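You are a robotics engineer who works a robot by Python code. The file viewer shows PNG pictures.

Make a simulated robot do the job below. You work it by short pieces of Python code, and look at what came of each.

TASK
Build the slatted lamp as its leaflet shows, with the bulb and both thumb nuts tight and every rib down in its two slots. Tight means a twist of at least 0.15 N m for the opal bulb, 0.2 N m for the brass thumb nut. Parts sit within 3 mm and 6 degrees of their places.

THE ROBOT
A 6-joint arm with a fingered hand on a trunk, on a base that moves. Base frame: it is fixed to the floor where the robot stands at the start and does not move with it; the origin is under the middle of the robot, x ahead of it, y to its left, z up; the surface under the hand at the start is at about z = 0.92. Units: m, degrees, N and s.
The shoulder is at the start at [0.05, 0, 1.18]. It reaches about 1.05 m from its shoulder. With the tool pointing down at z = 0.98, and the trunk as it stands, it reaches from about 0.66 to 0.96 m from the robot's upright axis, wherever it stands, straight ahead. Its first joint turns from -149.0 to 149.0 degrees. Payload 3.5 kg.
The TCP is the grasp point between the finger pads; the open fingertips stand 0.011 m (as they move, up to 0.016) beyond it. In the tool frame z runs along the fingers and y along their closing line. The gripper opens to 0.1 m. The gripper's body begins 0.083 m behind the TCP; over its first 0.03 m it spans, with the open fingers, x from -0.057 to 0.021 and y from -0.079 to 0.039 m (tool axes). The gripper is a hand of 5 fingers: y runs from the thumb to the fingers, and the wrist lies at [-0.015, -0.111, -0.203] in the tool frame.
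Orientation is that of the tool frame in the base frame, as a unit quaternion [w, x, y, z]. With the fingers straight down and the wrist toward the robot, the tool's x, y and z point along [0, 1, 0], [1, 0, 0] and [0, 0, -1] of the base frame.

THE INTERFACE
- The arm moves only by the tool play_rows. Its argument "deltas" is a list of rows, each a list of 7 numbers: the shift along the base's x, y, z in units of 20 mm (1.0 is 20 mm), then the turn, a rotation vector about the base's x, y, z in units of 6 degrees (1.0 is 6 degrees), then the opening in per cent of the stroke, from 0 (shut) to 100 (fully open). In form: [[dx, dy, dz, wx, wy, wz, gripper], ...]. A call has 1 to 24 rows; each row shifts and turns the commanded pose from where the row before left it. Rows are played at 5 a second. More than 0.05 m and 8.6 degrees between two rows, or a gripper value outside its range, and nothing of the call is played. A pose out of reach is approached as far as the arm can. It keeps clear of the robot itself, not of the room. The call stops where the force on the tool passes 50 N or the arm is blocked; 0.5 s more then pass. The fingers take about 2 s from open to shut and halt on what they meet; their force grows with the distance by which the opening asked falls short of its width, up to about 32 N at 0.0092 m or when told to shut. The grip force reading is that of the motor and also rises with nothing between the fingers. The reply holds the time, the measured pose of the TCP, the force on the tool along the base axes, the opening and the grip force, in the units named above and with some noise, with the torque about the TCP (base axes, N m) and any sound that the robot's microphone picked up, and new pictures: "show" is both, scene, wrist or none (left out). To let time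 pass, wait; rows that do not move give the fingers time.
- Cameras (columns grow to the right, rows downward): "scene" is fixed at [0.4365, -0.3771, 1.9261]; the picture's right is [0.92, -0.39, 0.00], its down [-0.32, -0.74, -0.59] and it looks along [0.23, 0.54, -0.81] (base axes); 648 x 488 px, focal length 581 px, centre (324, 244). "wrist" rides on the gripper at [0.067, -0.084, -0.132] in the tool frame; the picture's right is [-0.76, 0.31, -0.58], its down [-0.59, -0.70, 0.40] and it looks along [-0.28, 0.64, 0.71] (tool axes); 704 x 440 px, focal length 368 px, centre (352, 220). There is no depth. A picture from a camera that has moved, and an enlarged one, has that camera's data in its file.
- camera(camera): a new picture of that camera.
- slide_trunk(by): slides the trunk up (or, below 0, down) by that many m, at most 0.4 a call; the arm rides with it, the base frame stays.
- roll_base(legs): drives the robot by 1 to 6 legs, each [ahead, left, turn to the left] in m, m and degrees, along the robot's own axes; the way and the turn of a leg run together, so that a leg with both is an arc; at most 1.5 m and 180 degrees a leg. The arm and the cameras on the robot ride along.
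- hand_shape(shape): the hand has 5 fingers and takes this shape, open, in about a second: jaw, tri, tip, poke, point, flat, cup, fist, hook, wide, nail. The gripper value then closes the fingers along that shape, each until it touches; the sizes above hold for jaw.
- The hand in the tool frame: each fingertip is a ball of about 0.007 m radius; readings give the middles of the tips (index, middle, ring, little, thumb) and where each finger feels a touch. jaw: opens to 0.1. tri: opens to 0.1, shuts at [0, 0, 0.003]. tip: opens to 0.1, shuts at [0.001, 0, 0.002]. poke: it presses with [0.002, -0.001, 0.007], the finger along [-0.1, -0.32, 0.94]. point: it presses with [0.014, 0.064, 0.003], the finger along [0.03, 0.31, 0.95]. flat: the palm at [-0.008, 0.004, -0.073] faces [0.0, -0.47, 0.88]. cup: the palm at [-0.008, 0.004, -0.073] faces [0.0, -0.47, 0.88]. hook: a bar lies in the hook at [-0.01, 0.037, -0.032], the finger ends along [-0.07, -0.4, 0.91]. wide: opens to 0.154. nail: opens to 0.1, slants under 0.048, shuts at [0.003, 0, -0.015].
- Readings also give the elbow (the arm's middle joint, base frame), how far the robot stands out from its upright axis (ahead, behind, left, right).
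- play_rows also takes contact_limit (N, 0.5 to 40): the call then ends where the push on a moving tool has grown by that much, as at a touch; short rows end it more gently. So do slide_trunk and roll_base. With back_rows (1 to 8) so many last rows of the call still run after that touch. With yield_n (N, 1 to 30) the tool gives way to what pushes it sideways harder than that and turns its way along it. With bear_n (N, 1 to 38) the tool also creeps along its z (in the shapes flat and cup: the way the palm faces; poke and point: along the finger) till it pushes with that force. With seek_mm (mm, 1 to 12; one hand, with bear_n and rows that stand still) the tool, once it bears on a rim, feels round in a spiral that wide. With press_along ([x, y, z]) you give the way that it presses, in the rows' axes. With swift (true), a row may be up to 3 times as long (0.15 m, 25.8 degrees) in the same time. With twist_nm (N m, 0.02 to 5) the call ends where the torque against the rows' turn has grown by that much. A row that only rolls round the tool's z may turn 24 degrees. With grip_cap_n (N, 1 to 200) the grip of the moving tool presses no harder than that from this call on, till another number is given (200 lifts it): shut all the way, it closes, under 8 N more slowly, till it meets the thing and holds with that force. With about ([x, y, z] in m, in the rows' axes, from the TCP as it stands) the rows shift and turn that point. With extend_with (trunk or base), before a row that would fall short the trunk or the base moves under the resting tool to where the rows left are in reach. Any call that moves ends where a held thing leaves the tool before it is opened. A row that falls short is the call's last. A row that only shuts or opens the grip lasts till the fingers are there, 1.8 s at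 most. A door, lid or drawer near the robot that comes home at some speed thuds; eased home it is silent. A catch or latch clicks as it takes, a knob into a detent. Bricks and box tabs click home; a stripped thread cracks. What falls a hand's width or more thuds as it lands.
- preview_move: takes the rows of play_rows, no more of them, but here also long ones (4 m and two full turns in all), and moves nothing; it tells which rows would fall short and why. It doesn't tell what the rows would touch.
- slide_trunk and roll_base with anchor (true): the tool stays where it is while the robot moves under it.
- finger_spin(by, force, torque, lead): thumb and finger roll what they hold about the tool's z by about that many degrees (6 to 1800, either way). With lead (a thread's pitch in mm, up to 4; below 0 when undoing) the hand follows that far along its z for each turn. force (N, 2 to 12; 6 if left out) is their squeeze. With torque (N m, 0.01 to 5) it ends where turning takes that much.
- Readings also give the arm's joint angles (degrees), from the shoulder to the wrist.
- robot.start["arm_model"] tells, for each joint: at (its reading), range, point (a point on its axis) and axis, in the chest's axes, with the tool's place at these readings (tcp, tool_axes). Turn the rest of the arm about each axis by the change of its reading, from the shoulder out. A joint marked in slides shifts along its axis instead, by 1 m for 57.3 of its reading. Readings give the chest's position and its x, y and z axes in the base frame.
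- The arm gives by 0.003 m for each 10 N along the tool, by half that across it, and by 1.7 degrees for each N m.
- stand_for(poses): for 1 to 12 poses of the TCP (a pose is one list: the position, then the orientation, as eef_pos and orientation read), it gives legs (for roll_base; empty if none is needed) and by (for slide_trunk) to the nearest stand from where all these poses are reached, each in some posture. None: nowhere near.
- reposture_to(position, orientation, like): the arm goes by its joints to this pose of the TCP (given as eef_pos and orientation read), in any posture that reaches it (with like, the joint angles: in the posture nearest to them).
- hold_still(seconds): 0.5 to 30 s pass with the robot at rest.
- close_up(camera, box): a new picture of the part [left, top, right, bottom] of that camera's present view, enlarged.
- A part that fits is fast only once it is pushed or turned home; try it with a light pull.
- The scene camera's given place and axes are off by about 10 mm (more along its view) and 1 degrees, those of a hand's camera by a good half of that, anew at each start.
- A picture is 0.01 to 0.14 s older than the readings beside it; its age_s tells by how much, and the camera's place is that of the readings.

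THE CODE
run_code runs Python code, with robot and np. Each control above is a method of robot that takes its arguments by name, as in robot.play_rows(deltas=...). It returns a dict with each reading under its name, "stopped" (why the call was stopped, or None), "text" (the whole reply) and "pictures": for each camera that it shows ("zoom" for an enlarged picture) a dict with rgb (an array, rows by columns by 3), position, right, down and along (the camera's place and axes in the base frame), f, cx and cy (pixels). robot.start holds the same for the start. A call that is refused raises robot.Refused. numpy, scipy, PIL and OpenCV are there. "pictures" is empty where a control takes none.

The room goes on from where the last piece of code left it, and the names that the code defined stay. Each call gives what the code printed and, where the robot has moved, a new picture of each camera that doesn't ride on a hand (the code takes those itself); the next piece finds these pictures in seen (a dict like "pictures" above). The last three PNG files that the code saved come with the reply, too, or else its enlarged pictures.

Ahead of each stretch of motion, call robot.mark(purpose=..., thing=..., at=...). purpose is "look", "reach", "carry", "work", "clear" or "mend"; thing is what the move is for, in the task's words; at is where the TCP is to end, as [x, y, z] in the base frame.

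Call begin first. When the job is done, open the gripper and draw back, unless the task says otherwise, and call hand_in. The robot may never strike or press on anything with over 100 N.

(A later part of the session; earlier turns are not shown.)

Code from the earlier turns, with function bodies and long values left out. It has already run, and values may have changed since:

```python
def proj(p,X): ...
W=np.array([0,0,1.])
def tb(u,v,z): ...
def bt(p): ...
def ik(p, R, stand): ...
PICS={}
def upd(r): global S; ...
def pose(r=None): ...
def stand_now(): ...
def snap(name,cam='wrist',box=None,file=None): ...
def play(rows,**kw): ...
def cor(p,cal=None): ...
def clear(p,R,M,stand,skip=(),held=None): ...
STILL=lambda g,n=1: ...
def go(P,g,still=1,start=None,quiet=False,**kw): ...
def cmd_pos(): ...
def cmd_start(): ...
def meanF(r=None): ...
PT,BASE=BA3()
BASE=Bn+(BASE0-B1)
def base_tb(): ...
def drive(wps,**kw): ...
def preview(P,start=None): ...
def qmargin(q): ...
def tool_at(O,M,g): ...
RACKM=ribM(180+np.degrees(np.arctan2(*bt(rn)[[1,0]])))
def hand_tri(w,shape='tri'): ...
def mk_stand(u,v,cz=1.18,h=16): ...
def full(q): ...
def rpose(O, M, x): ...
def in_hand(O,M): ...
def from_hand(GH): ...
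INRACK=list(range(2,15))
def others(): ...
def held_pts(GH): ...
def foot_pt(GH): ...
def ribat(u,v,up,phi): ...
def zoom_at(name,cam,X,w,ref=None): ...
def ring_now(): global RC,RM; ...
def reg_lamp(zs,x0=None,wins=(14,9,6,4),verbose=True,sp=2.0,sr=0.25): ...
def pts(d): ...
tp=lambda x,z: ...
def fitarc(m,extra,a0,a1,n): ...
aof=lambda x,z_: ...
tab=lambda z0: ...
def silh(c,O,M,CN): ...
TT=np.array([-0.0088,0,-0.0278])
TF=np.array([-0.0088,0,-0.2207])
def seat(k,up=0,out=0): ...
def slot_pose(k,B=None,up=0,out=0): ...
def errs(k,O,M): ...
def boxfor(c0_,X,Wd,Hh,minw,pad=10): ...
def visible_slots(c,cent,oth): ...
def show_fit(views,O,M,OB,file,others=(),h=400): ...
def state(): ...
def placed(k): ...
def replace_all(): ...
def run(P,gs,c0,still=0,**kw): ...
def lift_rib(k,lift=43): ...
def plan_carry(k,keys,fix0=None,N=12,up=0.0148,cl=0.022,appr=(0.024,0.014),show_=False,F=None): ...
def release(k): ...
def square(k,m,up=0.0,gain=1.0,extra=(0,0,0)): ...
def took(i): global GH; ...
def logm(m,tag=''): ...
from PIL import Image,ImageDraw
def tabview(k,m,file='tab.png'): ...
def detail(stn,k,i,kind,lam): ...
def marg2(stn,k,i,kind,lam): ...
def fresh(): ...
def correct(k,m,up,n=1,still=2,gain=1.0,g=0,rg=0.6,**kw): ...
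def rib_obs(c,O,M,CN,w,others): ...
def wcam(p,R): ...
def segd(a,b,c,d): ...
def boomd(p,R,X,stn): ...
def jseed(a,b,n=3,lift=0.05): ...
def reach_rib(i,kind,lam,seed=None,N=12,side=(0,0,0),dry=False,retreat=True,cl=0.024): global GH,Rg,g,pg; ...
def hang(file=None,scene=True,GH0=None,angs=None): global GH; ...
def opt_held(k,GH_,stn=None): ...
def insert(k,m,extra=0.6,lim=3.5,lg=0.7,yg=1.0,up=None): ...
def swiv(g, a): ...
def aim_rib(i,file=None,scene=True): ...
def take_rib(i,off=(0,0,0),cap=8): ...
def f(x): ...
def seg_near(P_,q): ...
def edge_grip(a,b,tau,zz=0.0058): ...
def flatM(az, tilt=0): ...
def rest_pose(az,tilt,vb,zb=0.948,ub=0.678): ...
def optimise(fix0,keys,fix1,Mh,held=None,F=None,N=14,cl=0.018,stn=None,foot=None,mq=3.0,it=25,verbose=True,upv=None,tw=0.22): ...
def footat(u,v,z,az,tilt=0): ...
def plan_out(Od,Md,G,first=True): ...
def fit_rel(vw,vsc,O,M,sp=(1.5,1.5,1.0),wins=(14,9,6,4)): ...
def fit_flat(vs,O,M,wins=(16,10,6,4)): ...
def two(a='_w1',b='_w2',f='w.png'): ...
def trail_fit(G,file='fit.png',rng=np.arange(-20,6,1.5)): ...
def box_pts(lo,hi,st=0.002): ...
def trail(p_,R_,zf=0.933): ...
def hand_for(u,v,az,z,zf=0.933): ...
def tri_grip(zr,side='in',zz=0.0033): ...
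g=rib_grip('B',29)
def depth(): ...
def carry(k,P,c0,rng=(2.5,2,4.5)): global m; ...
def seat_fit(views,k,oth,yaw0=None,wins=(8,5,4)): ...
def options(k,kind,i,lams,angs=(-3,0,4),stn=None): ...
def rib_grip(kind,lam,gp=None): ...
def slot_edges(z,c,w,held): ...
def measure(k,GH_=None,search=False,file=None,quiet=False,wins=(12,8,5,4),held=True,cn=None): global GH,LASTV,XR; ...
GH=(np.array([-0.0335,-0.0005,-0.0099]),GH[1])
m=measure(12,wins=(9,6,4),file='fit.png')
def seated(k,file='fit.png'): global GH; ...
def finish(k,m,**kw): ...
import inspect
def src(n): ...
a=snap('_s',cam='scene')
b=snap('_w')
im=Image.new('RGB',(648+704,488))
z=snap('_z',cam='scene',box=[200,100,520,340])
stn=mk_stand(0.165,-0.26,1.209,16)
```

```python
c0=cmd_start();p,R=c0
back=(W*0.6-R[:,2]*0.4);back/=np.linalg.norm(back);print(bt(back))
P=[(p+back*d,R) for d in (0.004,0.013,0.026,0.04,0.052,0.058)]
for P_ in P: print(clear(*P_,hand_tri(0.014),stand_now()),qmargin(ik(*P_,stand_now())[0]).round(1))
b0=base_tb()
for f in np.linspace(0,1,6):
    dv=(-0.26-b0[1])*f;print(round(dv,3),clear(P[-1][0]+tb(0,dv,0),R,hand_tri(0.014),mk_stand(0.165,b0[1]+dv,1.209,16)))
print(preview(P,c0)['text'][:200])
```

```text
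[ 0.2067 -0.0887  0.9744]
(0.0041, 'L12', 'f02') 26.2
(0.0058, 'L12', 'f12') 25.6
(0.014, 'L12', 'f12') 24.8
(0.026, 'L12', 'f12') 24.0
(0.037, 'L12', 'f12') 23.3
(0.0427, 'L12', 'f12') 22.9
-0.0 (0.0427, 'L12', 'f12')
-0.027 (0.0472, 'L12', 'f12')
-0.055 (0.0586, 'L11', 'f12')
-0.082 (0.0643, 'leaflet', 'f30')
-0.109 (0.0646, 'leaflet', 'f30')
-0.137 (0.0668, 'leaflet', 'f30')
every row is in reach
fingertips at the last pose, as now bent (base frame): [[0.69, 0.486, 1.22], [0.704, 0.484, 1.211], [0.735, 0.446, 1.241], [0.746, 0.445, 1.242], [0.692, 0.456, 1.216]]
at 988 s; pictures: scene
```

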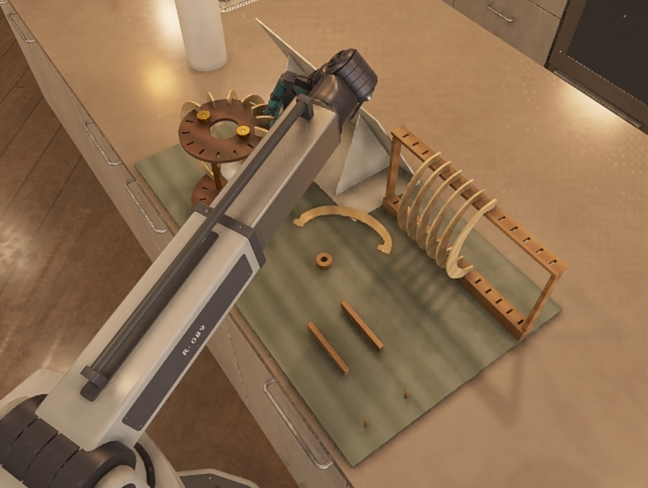

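```python
robot.mark(purpose='clear',thing='rib',at=list(map(float,P[-1][0])))
r=go(P,14,still=0,start=c0)
robot.mark(purpose='reach',thing='rib',at=list(map(float,tool_at(PT['rib4'],RACKM,rib_grip('A',27))[0])))
r=drive([(0.165,-0.26,16)])
P=reach_rib(4,'A',27,retreat=False,dry=True)
```

```text
t 989.4 stop None at [0.7789 0.3125 1.2202] err mm [-0.8 -0.6  0.8] deg [0. 0. 0.] F [ 0.9 -0.1  0.1] w 0.0131 gf 0.1
t 991.1 None base [ 0.162 -0.254 15.5  ] want (0.165, -0.26, 16) w 0.0131 gf 0.1 []
n 7 qmin [ -5.3 105.6  11.2  30.3 -87.7 -82.7] qmax [ -1.1 107.6  12.6  43.  -72.4 -40.5] dq 7.4 clear (0.0337, 'rib4', 't2') at 6
cost 1.5 margin 7.7 rows 11 clear [73, 66, 60, 60, 63, 59, 33] zmax 1.226
every row is in reach
fingertips at the last pose, as now bent (base frame): [[0.886, 0.264, 1.169], [0.901, 0.268, 1.177], [0.9, 0.236, 1.224], [0.905, 0.238, 1.235], [0.899, 0.238, 1.174]]
at 991 s; pictures: scene
```

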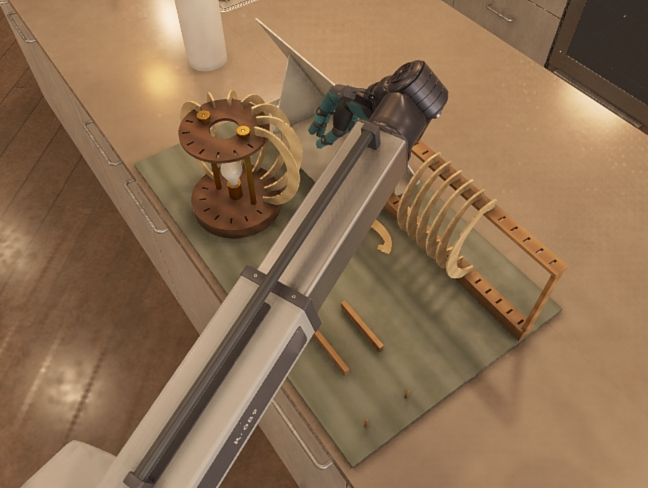

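```python
r=reach_rib(4,'A',27,retreat=False)
d,yw=aim_rib(4,'fit.png')
```

```text
n 7 qmin [ -5.3 105.6  11.2  30.3 -87.7 -82.7] qmax [ -1.1 107.6  12.6  43.  -72.4 -40.5] dq 7.4 clear (0.0337, 'rib4', 't2') at 6
cost 1.5 margin 7.7 rows 11 clear [73, 66, 60, 60, 63, 59, 33] zmax 1.226
t 993.9 stop None at [0.927  0.0566 1.1762] err mm [-0.2 -0.6 -0.7] deg [0.16 0.11 0.06] F [-0.2  0.   0. ] w 0.0096 gf 0.0
tips y [ 11.9  10.9 -12.4]
rib seen at [-0.2 -0.4 -1.2] yaw 0.0 inl 113 [127, 0]
at 994 s; pictures: scene, fit.png
```

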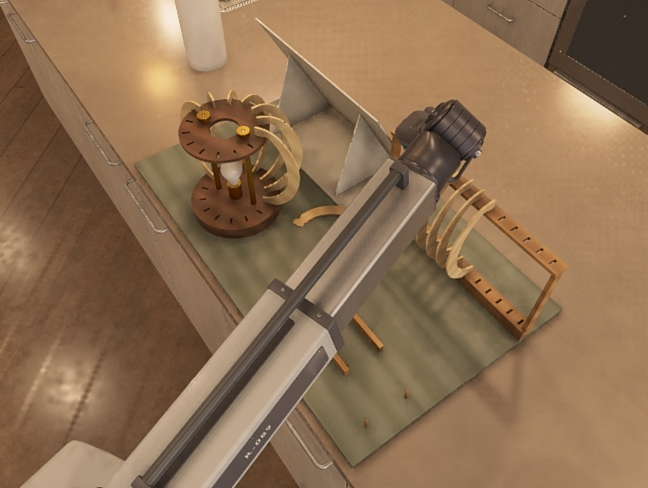

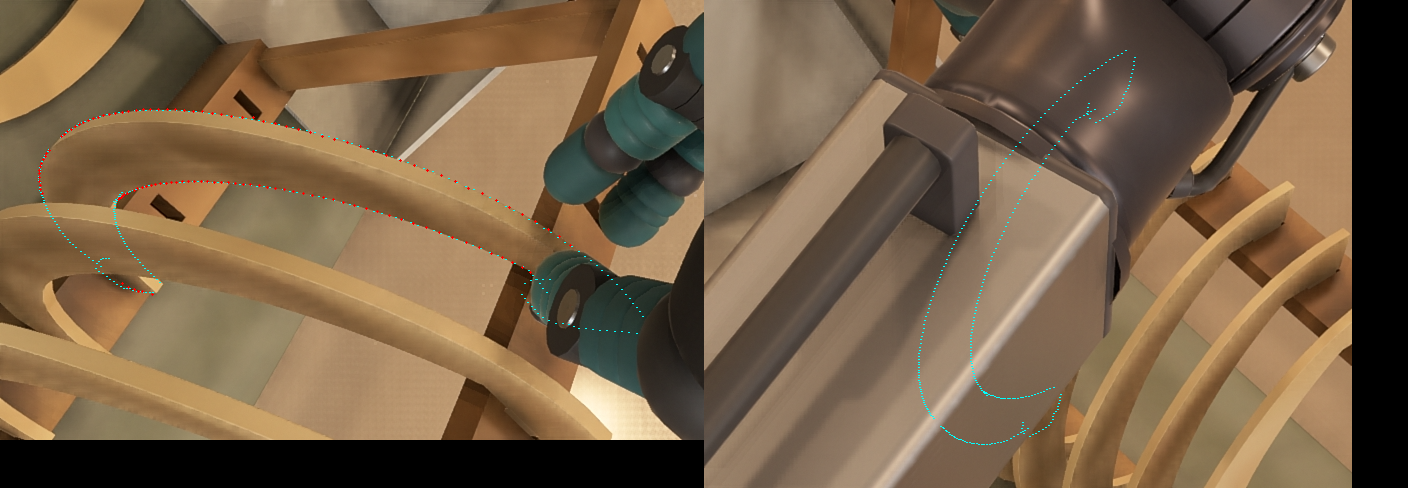

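```python
take_rib(4,off=(-0.2,-0.3,-0.8))
lift_rib(4)
hang('fit.png',GH0=g);depth();opt_held(4,GH)
```

```text
near [ 8.   8.  -6.8] 6.1 996.4
t 997.0 None at [0.9346 0.0565 1.1624] F [-0.1  0.1  0.4] T [ 0.02 -0.02  0.  ] w 0.004 gf 7.0 ['touch: [[0.0076, 0.0033, 0.0022], [-0.008, 0.0029, 0.0032], -, -, [0.0005, -0.0002, 0.0017]]']
[ 8.9  7.7 -7. ]
t 999.2 None at [0.9344 0.0554 1.2056] F [-0.4 -0.3 -0.1] T [ 0.01 -0.   -0.02] w 0.0038 gf 8.4 ['touch: [[0.0084, 0.0029, 0.0024], [-0.0083, 0.002, 0.0032], -, -, [0.0008, -0.0015, 0.0021]]']
rib fit n [133, 0] med 0.31 x [-1.42  0.22  2.81 -1.78 -0.48 -0.32]
tips angle 4.5 best 8.0 hangs [-0.8  0.9 -7.4] [45.3 -2.5  1.5  0. ] grip at [-29.8  -0.1 -12.3]
tips in rib [[-36.6, 8.2, -19.2], [-20.6, 8.9, -9.9], [-28.6, -7.2, -15.0]] depth below the edge [8.8 7.5 9.2]
4 marg [np.float64(21.5), np.float64(18.8)] [-52. 101.   0.  14. -37. -73.  14.] wrist foot [137. 309.] VIS scene [0.161 0.206] (-0.0017, 'ring', 't2')
at 999 s; pictures: scene, fit.png
```

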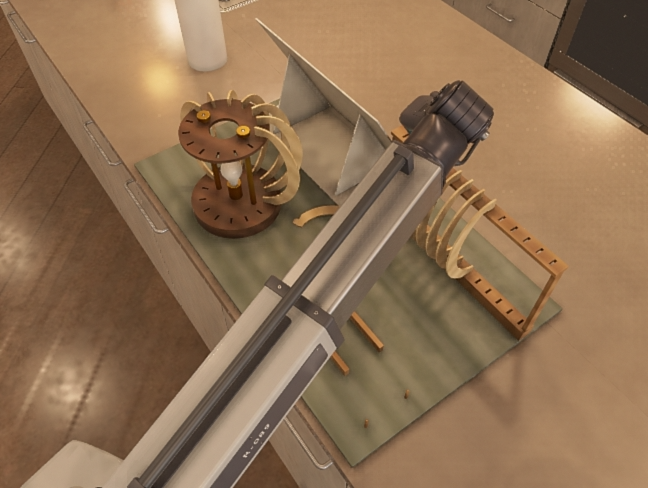

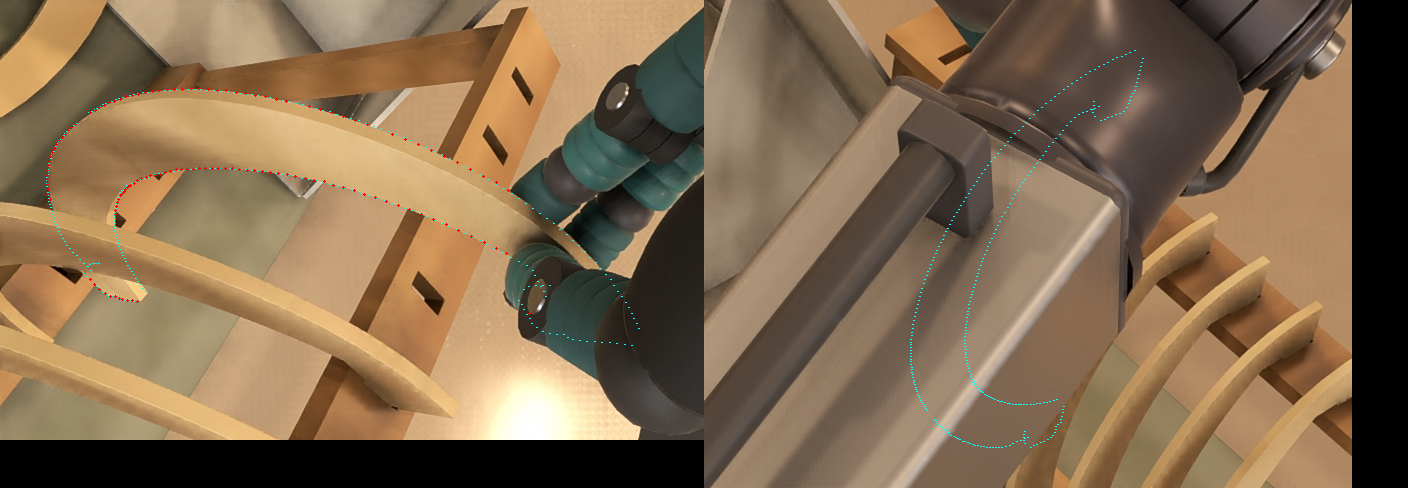

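```python
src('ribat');print(bt(seat(4)[0]),bt(seat(4,0.026,0.018)[0]))
P,c0,ok=plan_carry(4,[(0.80,0.09,0.045,175),(0.64,0.20,0.04,165),(0.57,0.33,0.035,150),(0.60,0.41,0.03,135)],show_=True,N=14,up=0.0158,appr=(0.026,0.018),cl=0.028);print(ok)
```

```text
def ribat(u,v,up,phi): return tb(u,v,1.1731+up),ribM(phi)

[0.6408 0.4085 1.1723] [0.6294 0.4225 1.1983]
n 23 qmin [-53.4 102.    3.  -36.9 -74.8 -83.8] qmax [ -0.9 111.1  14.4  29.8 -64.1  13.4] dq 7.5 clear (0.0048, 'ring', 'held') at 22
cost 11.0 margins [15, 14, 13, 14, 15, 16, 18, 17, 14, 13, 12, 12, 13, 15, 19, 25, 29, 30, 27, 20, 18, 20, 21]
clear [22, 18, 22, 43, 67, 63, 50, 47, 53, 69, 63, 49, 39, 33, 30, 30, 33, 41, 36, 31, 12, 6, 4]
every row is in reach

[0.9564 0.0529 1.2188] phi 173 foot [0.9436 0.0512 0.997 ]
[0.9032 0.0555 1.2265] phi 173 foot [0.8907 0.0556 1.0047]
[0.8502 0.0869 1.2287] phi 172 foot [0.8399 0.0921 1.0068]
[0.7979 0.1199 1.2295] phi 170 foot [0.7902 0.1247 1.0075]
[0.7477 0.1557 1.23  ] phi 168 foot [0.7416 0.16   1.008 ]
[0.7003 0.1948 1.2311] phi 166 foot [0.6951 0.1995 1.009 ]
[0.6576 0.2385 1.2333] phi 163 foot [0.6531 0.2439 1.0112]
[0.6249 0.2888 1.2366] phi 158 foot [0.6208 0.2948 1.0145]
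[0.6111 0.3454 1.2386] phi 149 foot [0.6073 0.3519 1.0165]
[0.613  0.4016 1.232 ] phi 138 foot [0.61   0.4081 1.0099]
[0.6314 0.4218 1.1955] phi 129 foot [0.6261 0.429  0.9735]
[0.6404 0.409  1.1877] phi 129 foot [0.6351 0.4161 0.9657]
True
at 999 s; pictures: scene
```

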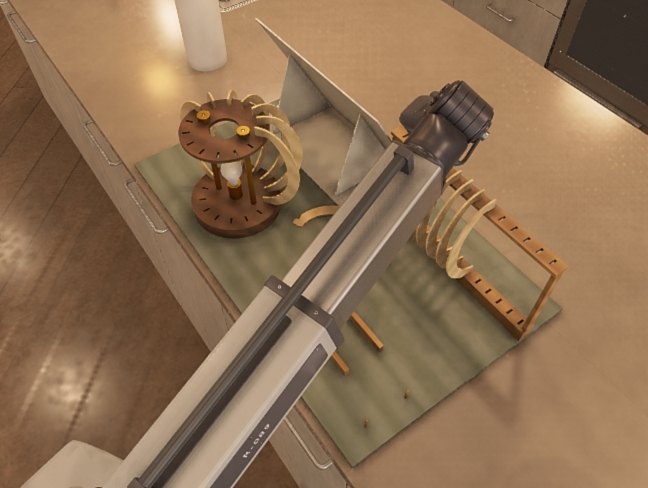

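```python
carry(4,P,c0);tabview(4,m)
```

```text
t 1004.7 stop None at [0.6219 0.4313 1.1746] err mm [ 0.3 -0.7 -0.8] deg [ 0.4  -0.04  0.13] F [0.2 0.9 0.1] w 0.0033 gf 7.9
[-51.5, 102.1, 0.0, 13.7, -36.2, -73.4, 12.8] [ 9.3  6.3 -6.9]
slots [(0, 30), (14, 0)] shift [1.8 0.9 0.2] rot [-0.13 -0.08 -0.09] | rib n [162, 92, 96, 116] med 0.5 grip [-30.    0.1 -10.5]
top (in,side,up) [ 1.9  1.7 14.2] foot [10.2  7.1 14.5] yaw -0.3
tips in rib [[-37.9, 8.4, -16.2], [-21.5, 7.6, -9.1], [-27.3, -6.5, -12.2]] depth below the edge [5.6 6.5 7.4]
at 1005 s; pictures: scene, fit.png, tab.png
```

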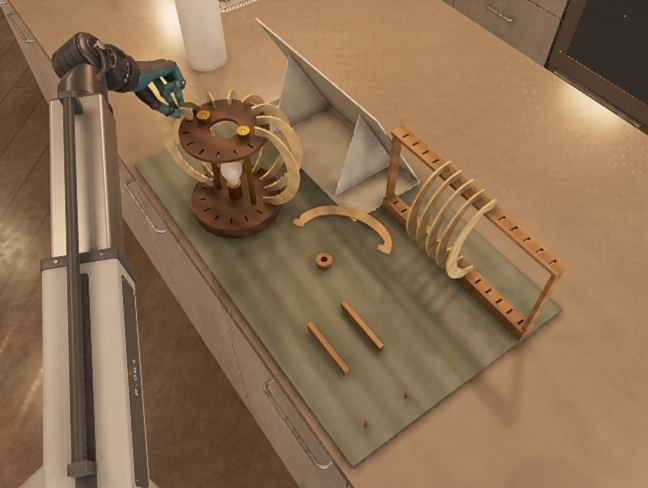

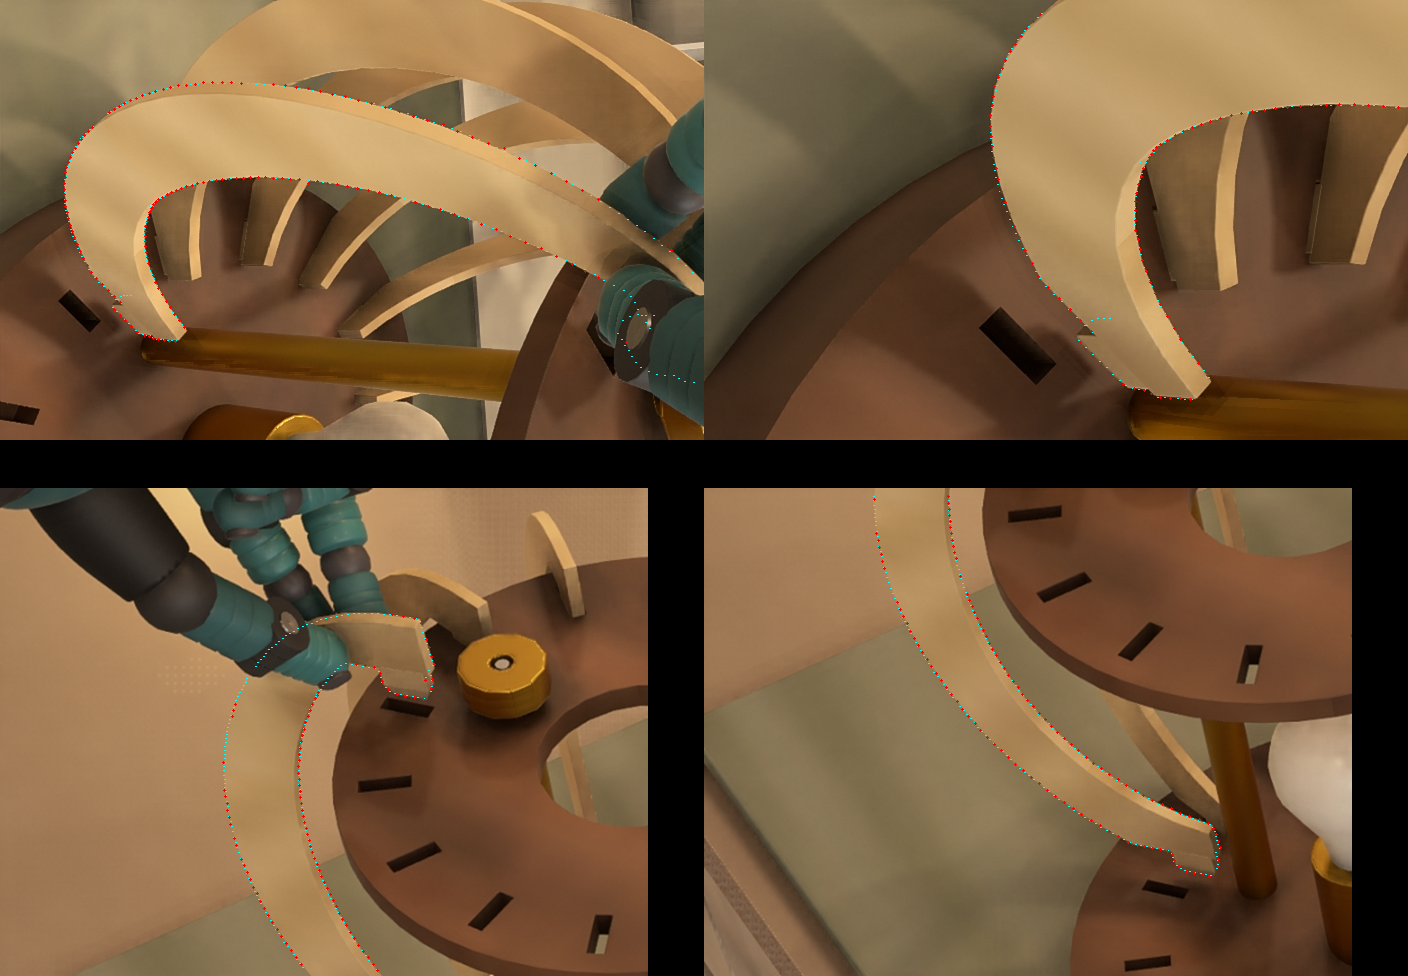

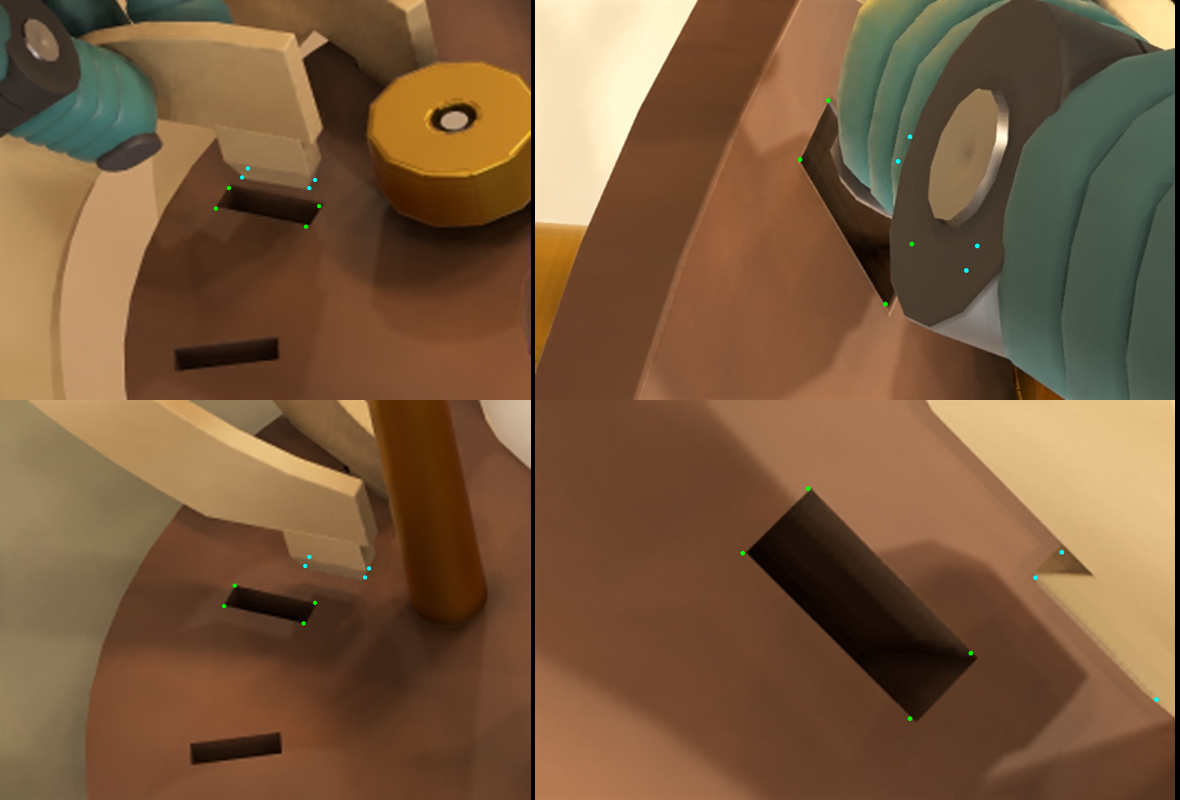

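```python
correct(4,m,0.0113,n=2)
m=measure(4,wins=(9,6,4),file='fit.png');tabview(4,m);depth()
```

```text
moved [-1.7 -0.6 -2.1] [0.9  2.79 0.28]  gf 8.2 t 1005.8
slots [(0, 20), (7, 0)] shift [ 0.6  1.  -0.3] rot [-0.1   0.04 -0.06] | rib n [158, 93, 94, 119] med 0.47 grip [-31.6   0.1 -10.5]
top (in,side,up) [ 0.1 -0.7 12.1] foot [ 0.4 -2.1 12.1] yaw 0.2
tips in rib [[-38.4, 7.6, -16.8], [-23.0, 7.5, -9.2], [-29.0, -6.5, -12.3]] depth below the edge [5.8 6.  6.7]
at 1006 s; pictures: scene, fit.png, tab.png
```

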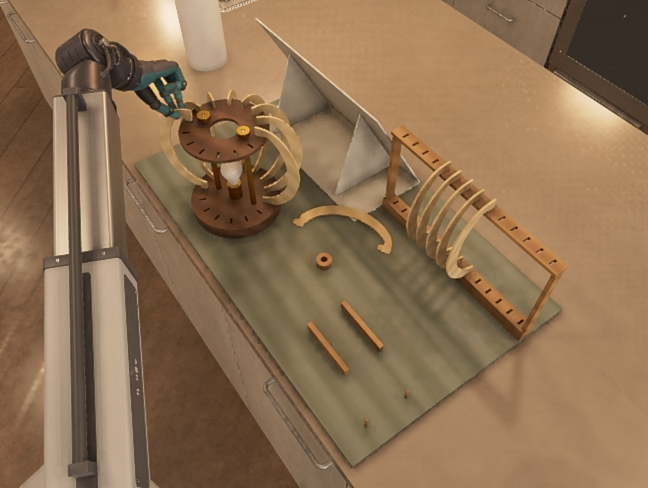

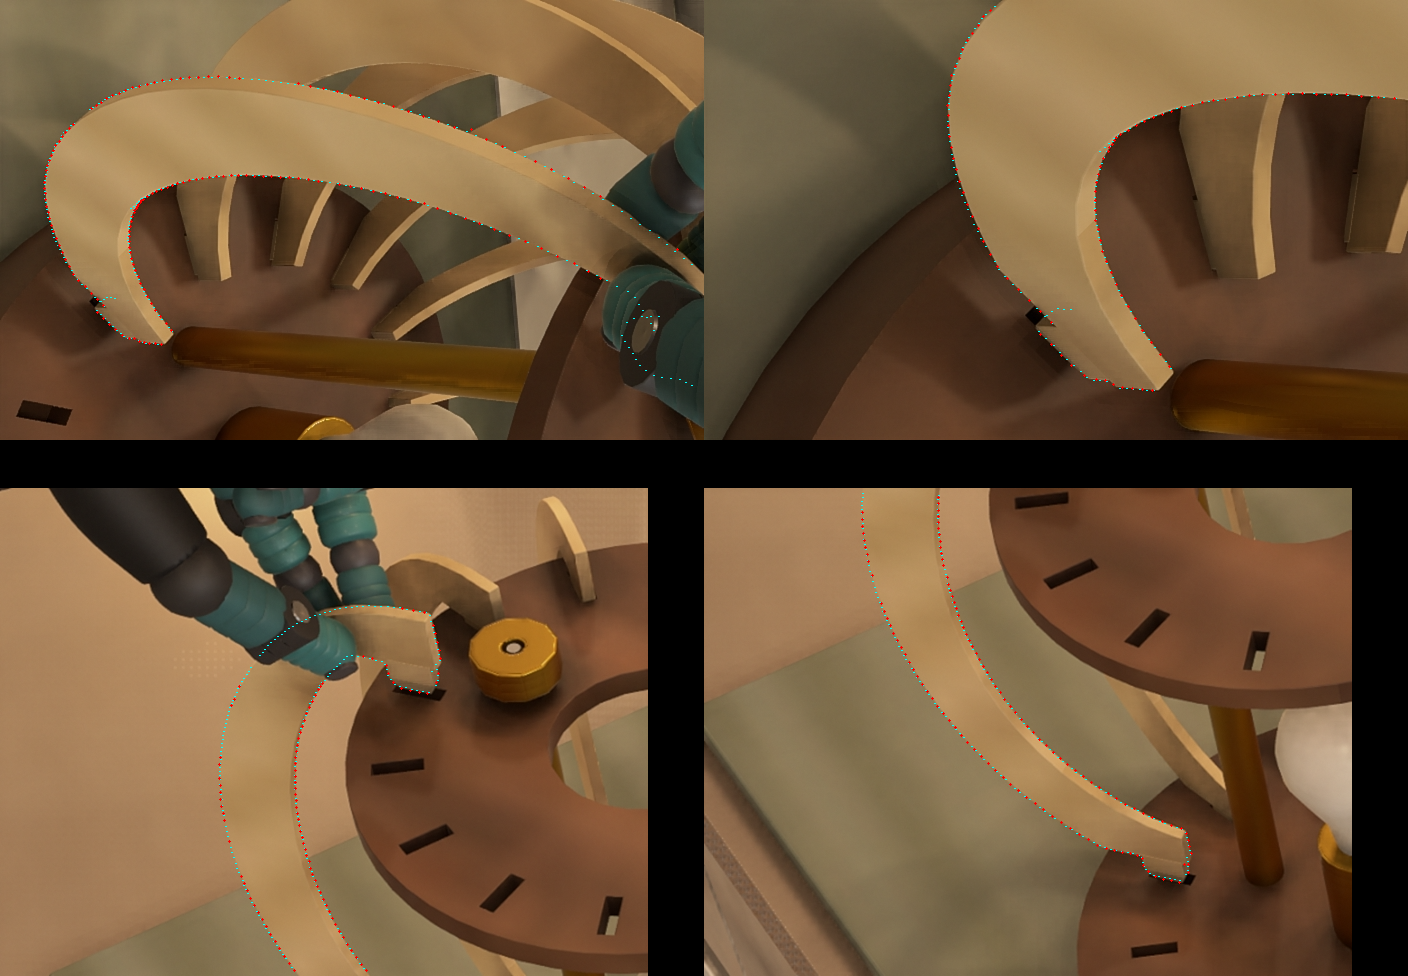

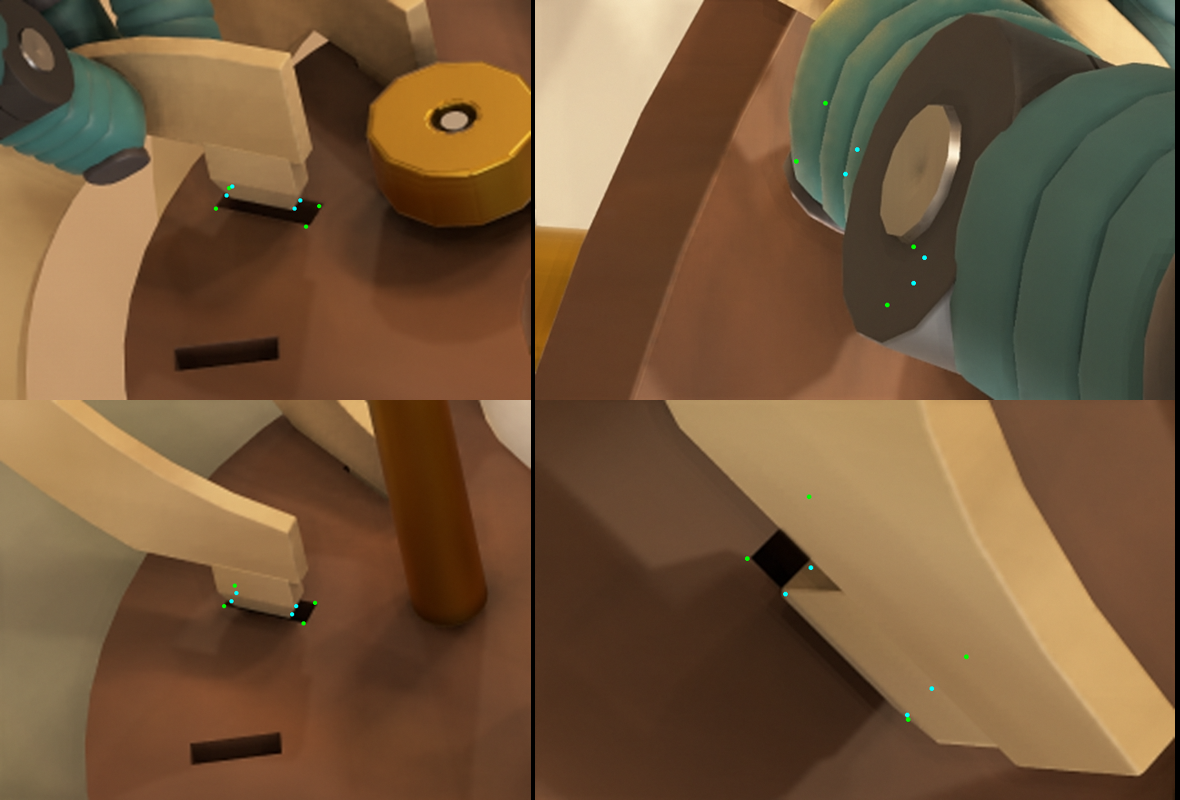

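```python
x=finish(4,m,extra=1.0,lg=1.0)
```

```text
insert 12.0 went 13.3 full way F [-0.2 -0.5  0.6] gf 8.4 t 1007.7 []
open [ 13.5  13.  -14.4]
seat k=4: yaw -3.5 up 1.5 in -0.0 side 0.6 tilt -0.22 -0.14 inliers 372/437
tips in rib frame [[-40.1, 9.3, -18.1], [-23.4, 12.0, -10.5], [-27.3, -16.6, -13.0]]
at 1009 s; pictures: scene, fit.png
```

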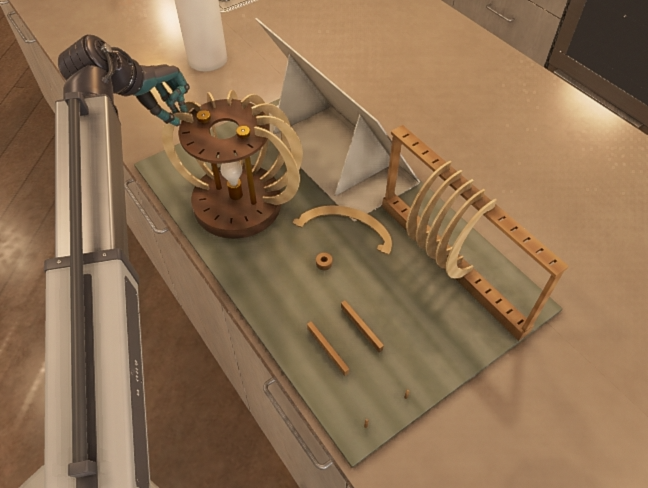

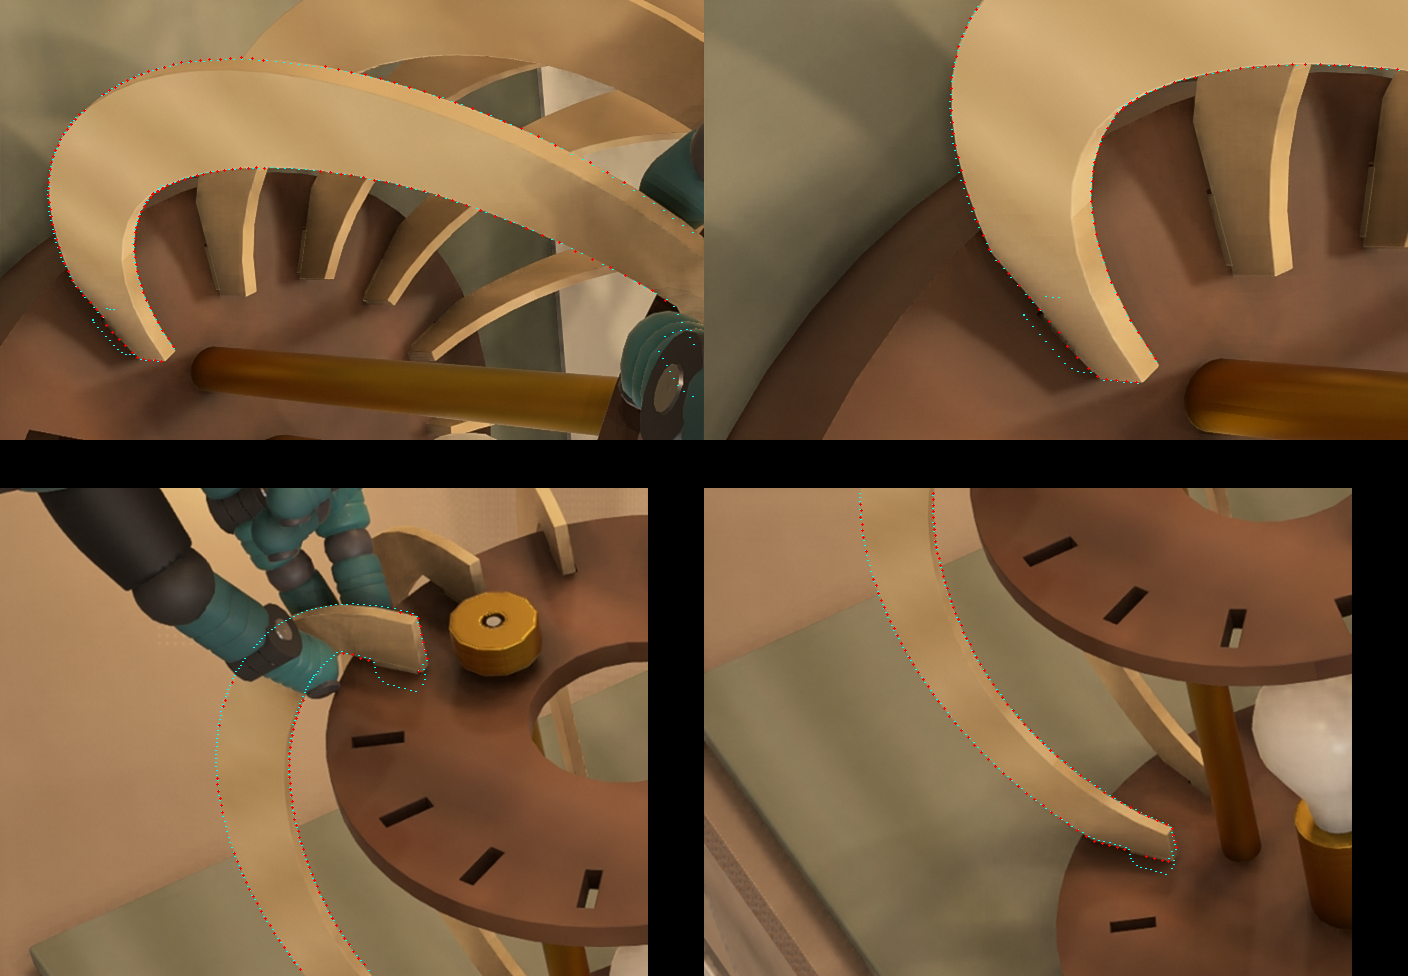

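```python
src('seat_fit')
cs0=cor(PICS['s0']);Os,Ms=seat(4);ims=[]
for T in (TT,TF):
    uv=proj(cs0,Os+Ms@(T+np.array([0,0,0.0096])));z=snap('_t',cam='scene',box=[int(uv[0]-20),int(uv[1]-15),int(uv[0]+20),int(uv[1]+15)]);ims.append(Image.fromarray(np.asarray(z['rgb'])))
out=Image.new('RGB',(1296,488));out.paste(ims[0],(0,0));out.paste(ims[1],(648,0));out.save('z.png')
print(S['text'][:900])
```

```text
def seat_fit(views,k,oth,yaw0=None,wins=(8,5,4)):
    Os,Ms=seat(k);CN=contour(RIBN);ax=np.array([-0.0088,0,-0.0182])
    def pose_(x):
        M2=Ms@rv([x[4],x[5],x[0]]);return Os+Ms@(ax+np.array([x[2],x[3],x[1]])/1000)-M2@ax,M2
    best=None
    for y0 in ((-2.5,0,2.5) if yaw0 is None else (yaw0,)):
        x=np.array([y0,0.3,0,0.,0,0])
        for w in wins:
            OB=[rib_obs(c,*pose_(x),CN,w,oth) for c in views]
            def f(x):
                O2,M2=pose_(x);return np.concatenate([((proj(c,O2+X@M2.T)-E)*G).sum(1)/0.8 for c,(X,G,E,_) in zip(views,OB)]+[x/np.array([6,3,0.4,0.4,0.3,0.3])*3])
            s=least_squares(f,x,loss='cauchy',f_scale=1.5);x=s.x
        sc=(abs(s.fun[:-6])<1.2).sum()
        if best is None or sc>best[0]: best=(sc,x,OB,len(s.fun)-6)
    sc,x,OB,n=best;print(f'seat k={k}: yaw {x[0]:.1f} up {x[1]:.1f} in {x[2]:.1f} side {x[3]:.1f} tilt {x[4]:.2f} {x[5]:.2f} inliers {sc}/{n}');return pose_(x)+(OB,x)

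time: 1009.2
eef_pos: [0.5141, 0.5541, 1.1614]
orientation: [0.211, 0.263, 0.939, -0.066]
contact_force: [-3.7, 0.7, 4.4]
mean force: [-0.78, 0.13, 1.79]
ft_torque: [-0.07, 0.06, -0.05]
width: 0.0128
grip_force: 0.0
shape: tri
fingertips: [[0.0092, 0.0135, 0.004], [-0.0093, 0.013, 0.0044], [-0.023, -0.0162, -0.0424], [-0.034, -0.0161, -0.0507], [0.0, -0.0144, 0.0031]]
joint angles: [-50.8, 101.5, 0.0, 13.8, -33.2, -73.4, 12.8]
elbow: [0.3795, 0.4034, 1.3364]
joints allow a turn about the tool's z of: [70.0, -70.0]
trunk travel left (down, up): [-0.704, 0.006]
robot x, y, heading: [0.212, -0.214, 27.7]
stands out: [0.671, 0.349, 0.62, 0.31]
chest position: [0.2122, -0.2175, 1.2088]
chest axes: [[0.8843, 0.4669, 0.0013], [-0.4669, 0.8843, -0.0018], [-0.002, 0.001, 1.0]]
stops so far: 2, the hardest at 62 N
at 1009 s; pictures: z.png
```

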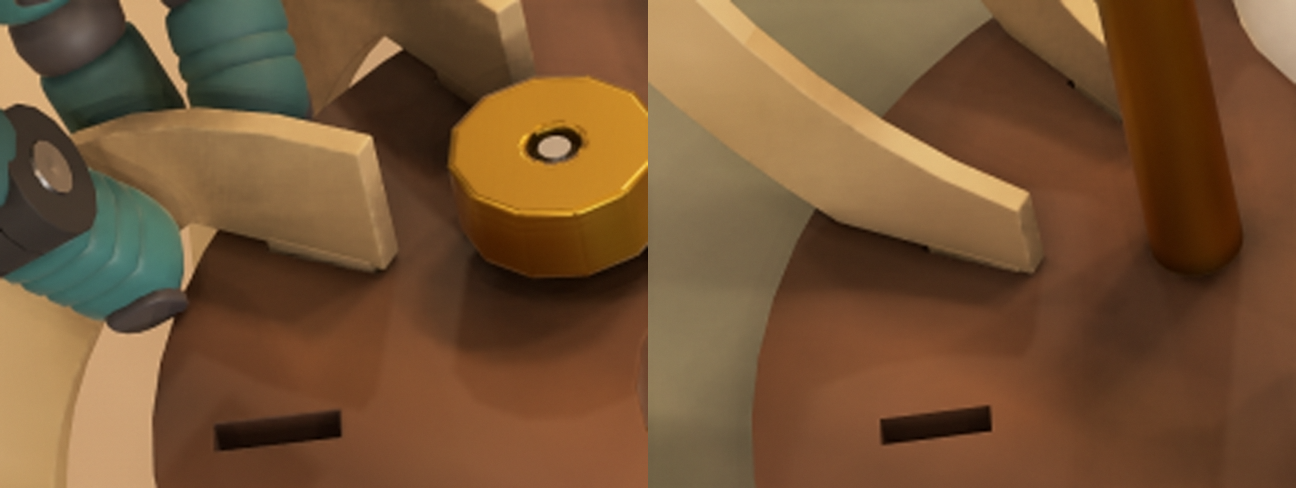

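```python
Os,Ms=seat(4);print((pose()[0]-cmd_pos())*1000)
d=Ms@np.array([-0.001,0,0.003])
r=play([list(map(float,np.r_[d/0.02,0,0,0,14]))]+STILL(14,2));print(meanF(),S['contact_force'],[l for l in r['text'].split('\n') if l.startswith('touch')])
x=seated(4)
```

```text
[-1.5541 -0.0344  0.4995]
[ 0.1714  0.5563 -0.48  ] [-0.4, -0.3, -0.8] []
seat k=4: yaw -3.3 up 1.0 in 0.2 side 0.3 tilt -0.13 -0.14 inliers 414/473
tips in rib frame [[-42.7, 12.0, -18.1], [-26.3, 15.4, -9.9], [-29.8, -14.2, -12.6]]
at 1010 s; pictures: scene, fit.png
```

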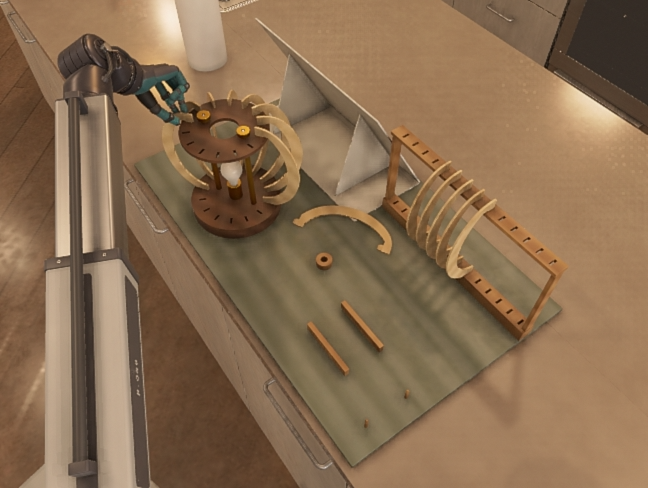

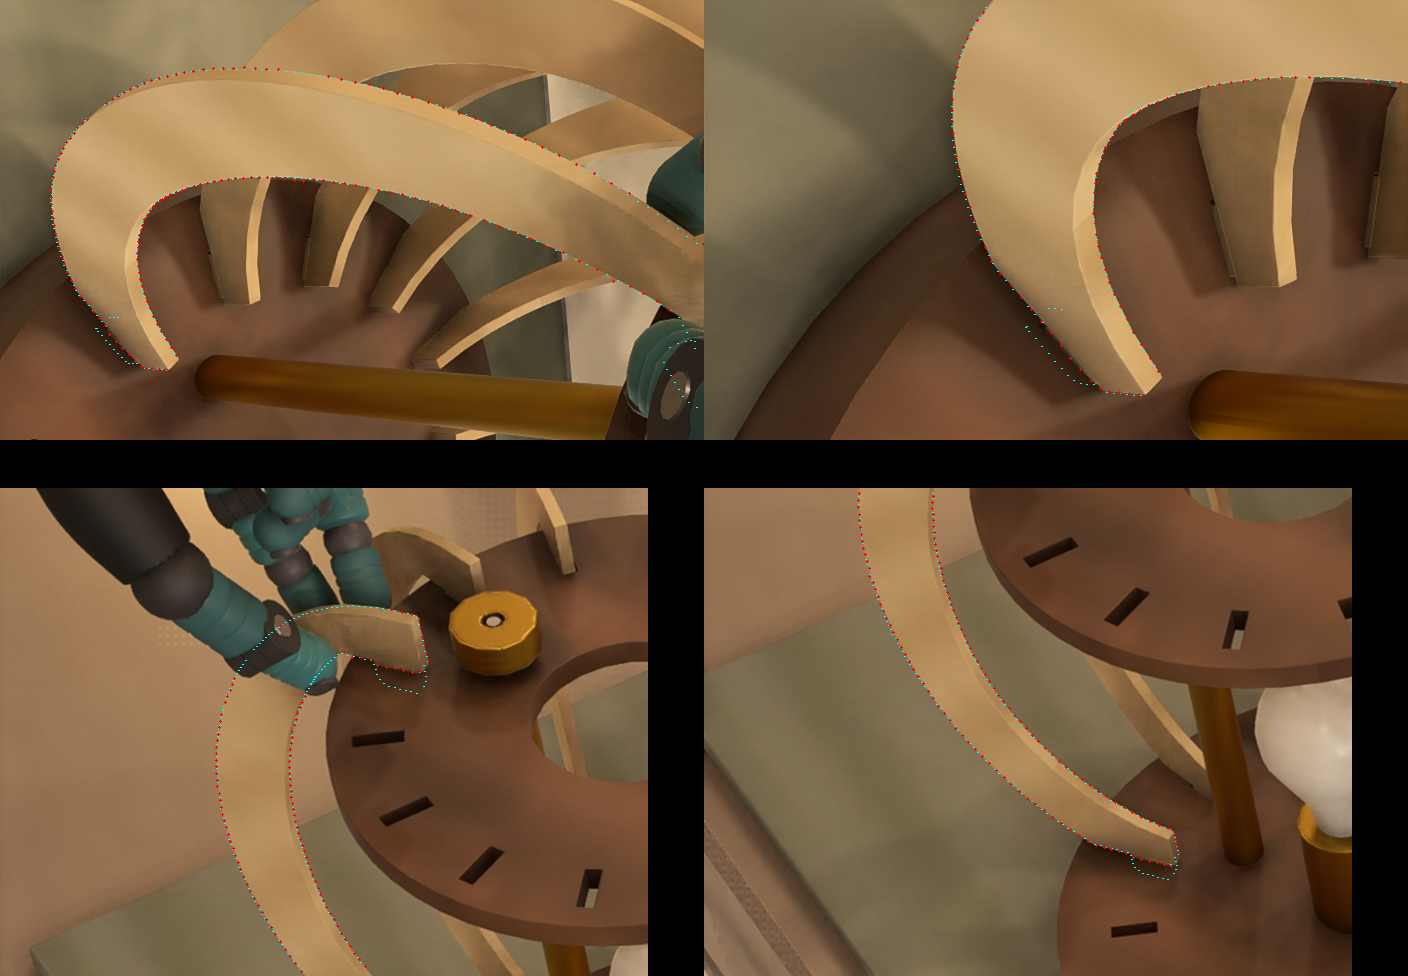

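```python
robot.mark(purpose='work',thing='rib',at=list(map(float,pose()[0]-Ms[:,1]*0.005)))
d=Ms@np.array([0,-0.0048,0.0005])
r=play([list(map(float,np.r_[d*f/0.02,0,0,0,14])) for f in (0.55,0.3,0.15)]+STILL(14,2));print(meanF(),[l for l in r['text'].split('\n') if l.startswith('touch')])
x=seated(4)
```

```text
[0.0658 0.0676 0.09  ] []
seat k=4: yaw -0.4 up 0.9 in 0.0 side -0.1 tilt 0.10 -0.19 inliers 419/475
tips in rib frame [[-39.5, 8.7, -16.4], [-22.9, 11.3, -8.2], [-27.8, -18.1, -10.9]]
at 1011 s; pictures: scene, fit.png
```

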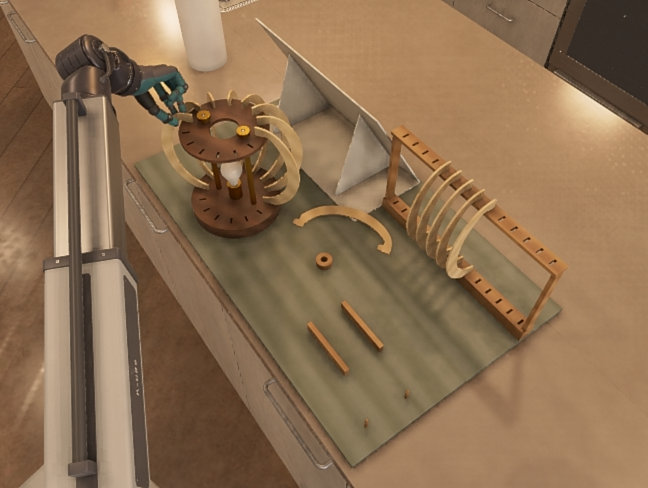

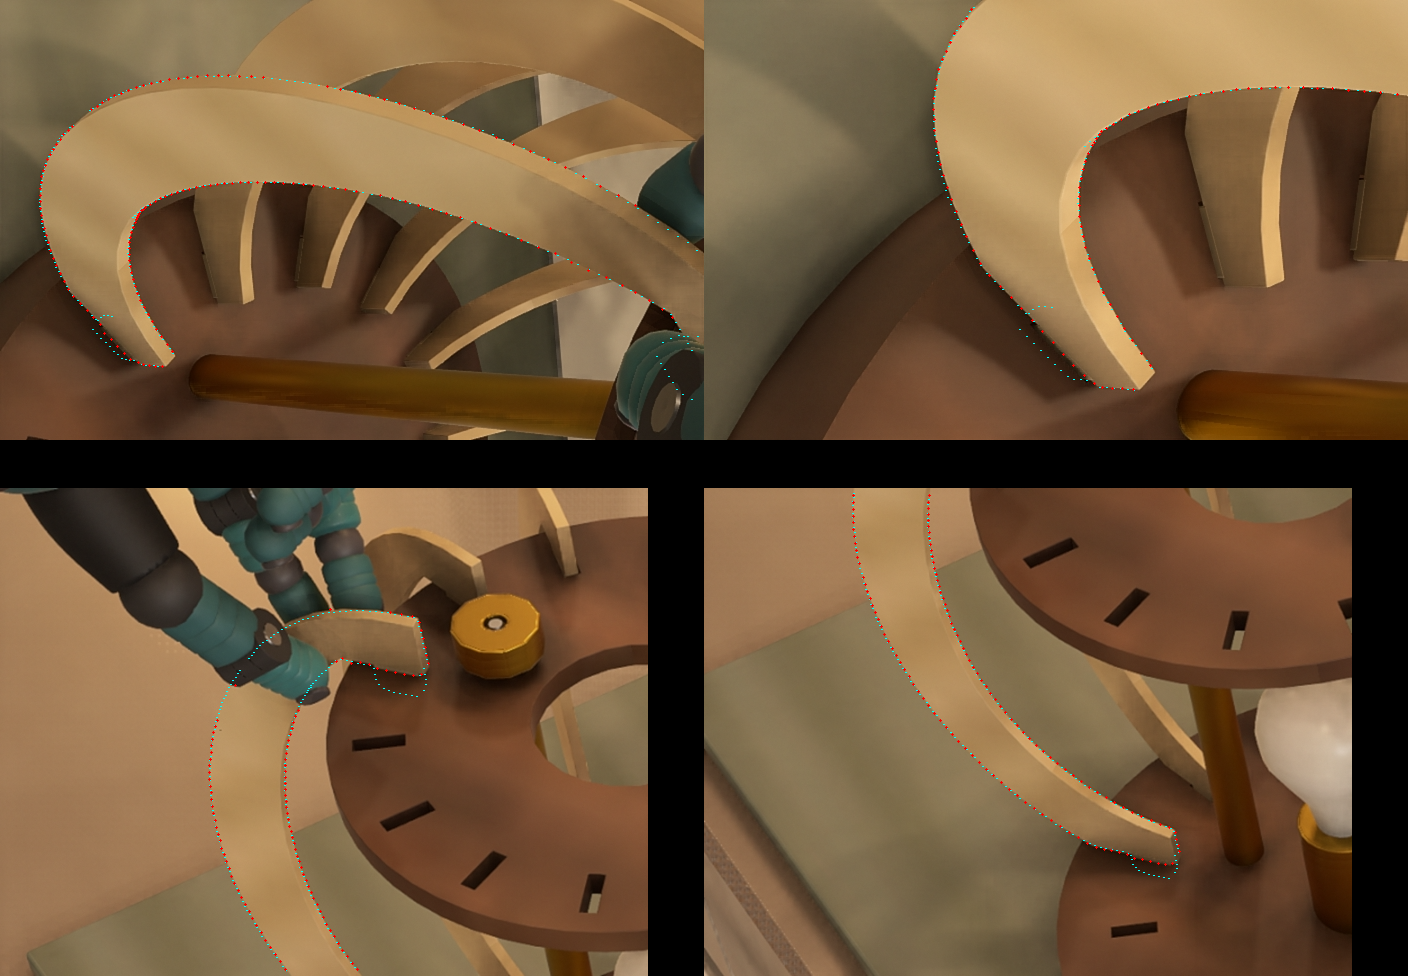

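```python
r=reach_rib(5,'A',28,side=Ms[:,1]*0.0035)
d,yw=aim_rib(5,'fit.png',scene=False)
```

```text
n 13 qmin [-47.6 105.7  10.  -27.4 -76.4 -85. ] qmax [  0.7 110.2  13.6  30.4 -72.5   3.1] dq 7.6 clear (0.0286, 'L4', 'f02') at 0
cost 10.2 margin 10.8 rows 17 clear [28, 38, 48, 43, 42, 54, 74, 93, 74, 59, 62, 58, 32] zmax 1.229
t 1014.9 stop None at [0.9277 0.0279 1.1762] err mm [ 0.6 -1.4 -0.5] deg [ 0.07 -0.19  0.31] F [-0.3  0.6  0. ] w 0.0088 gf 0.1
tips y [ 12.3  11.7 -12.7]
rib seen at [-0.4 -0.3 -1.5] yaw -0.0 inl 111 [127]
at 1015 s; pictures: scene, fit.png
```

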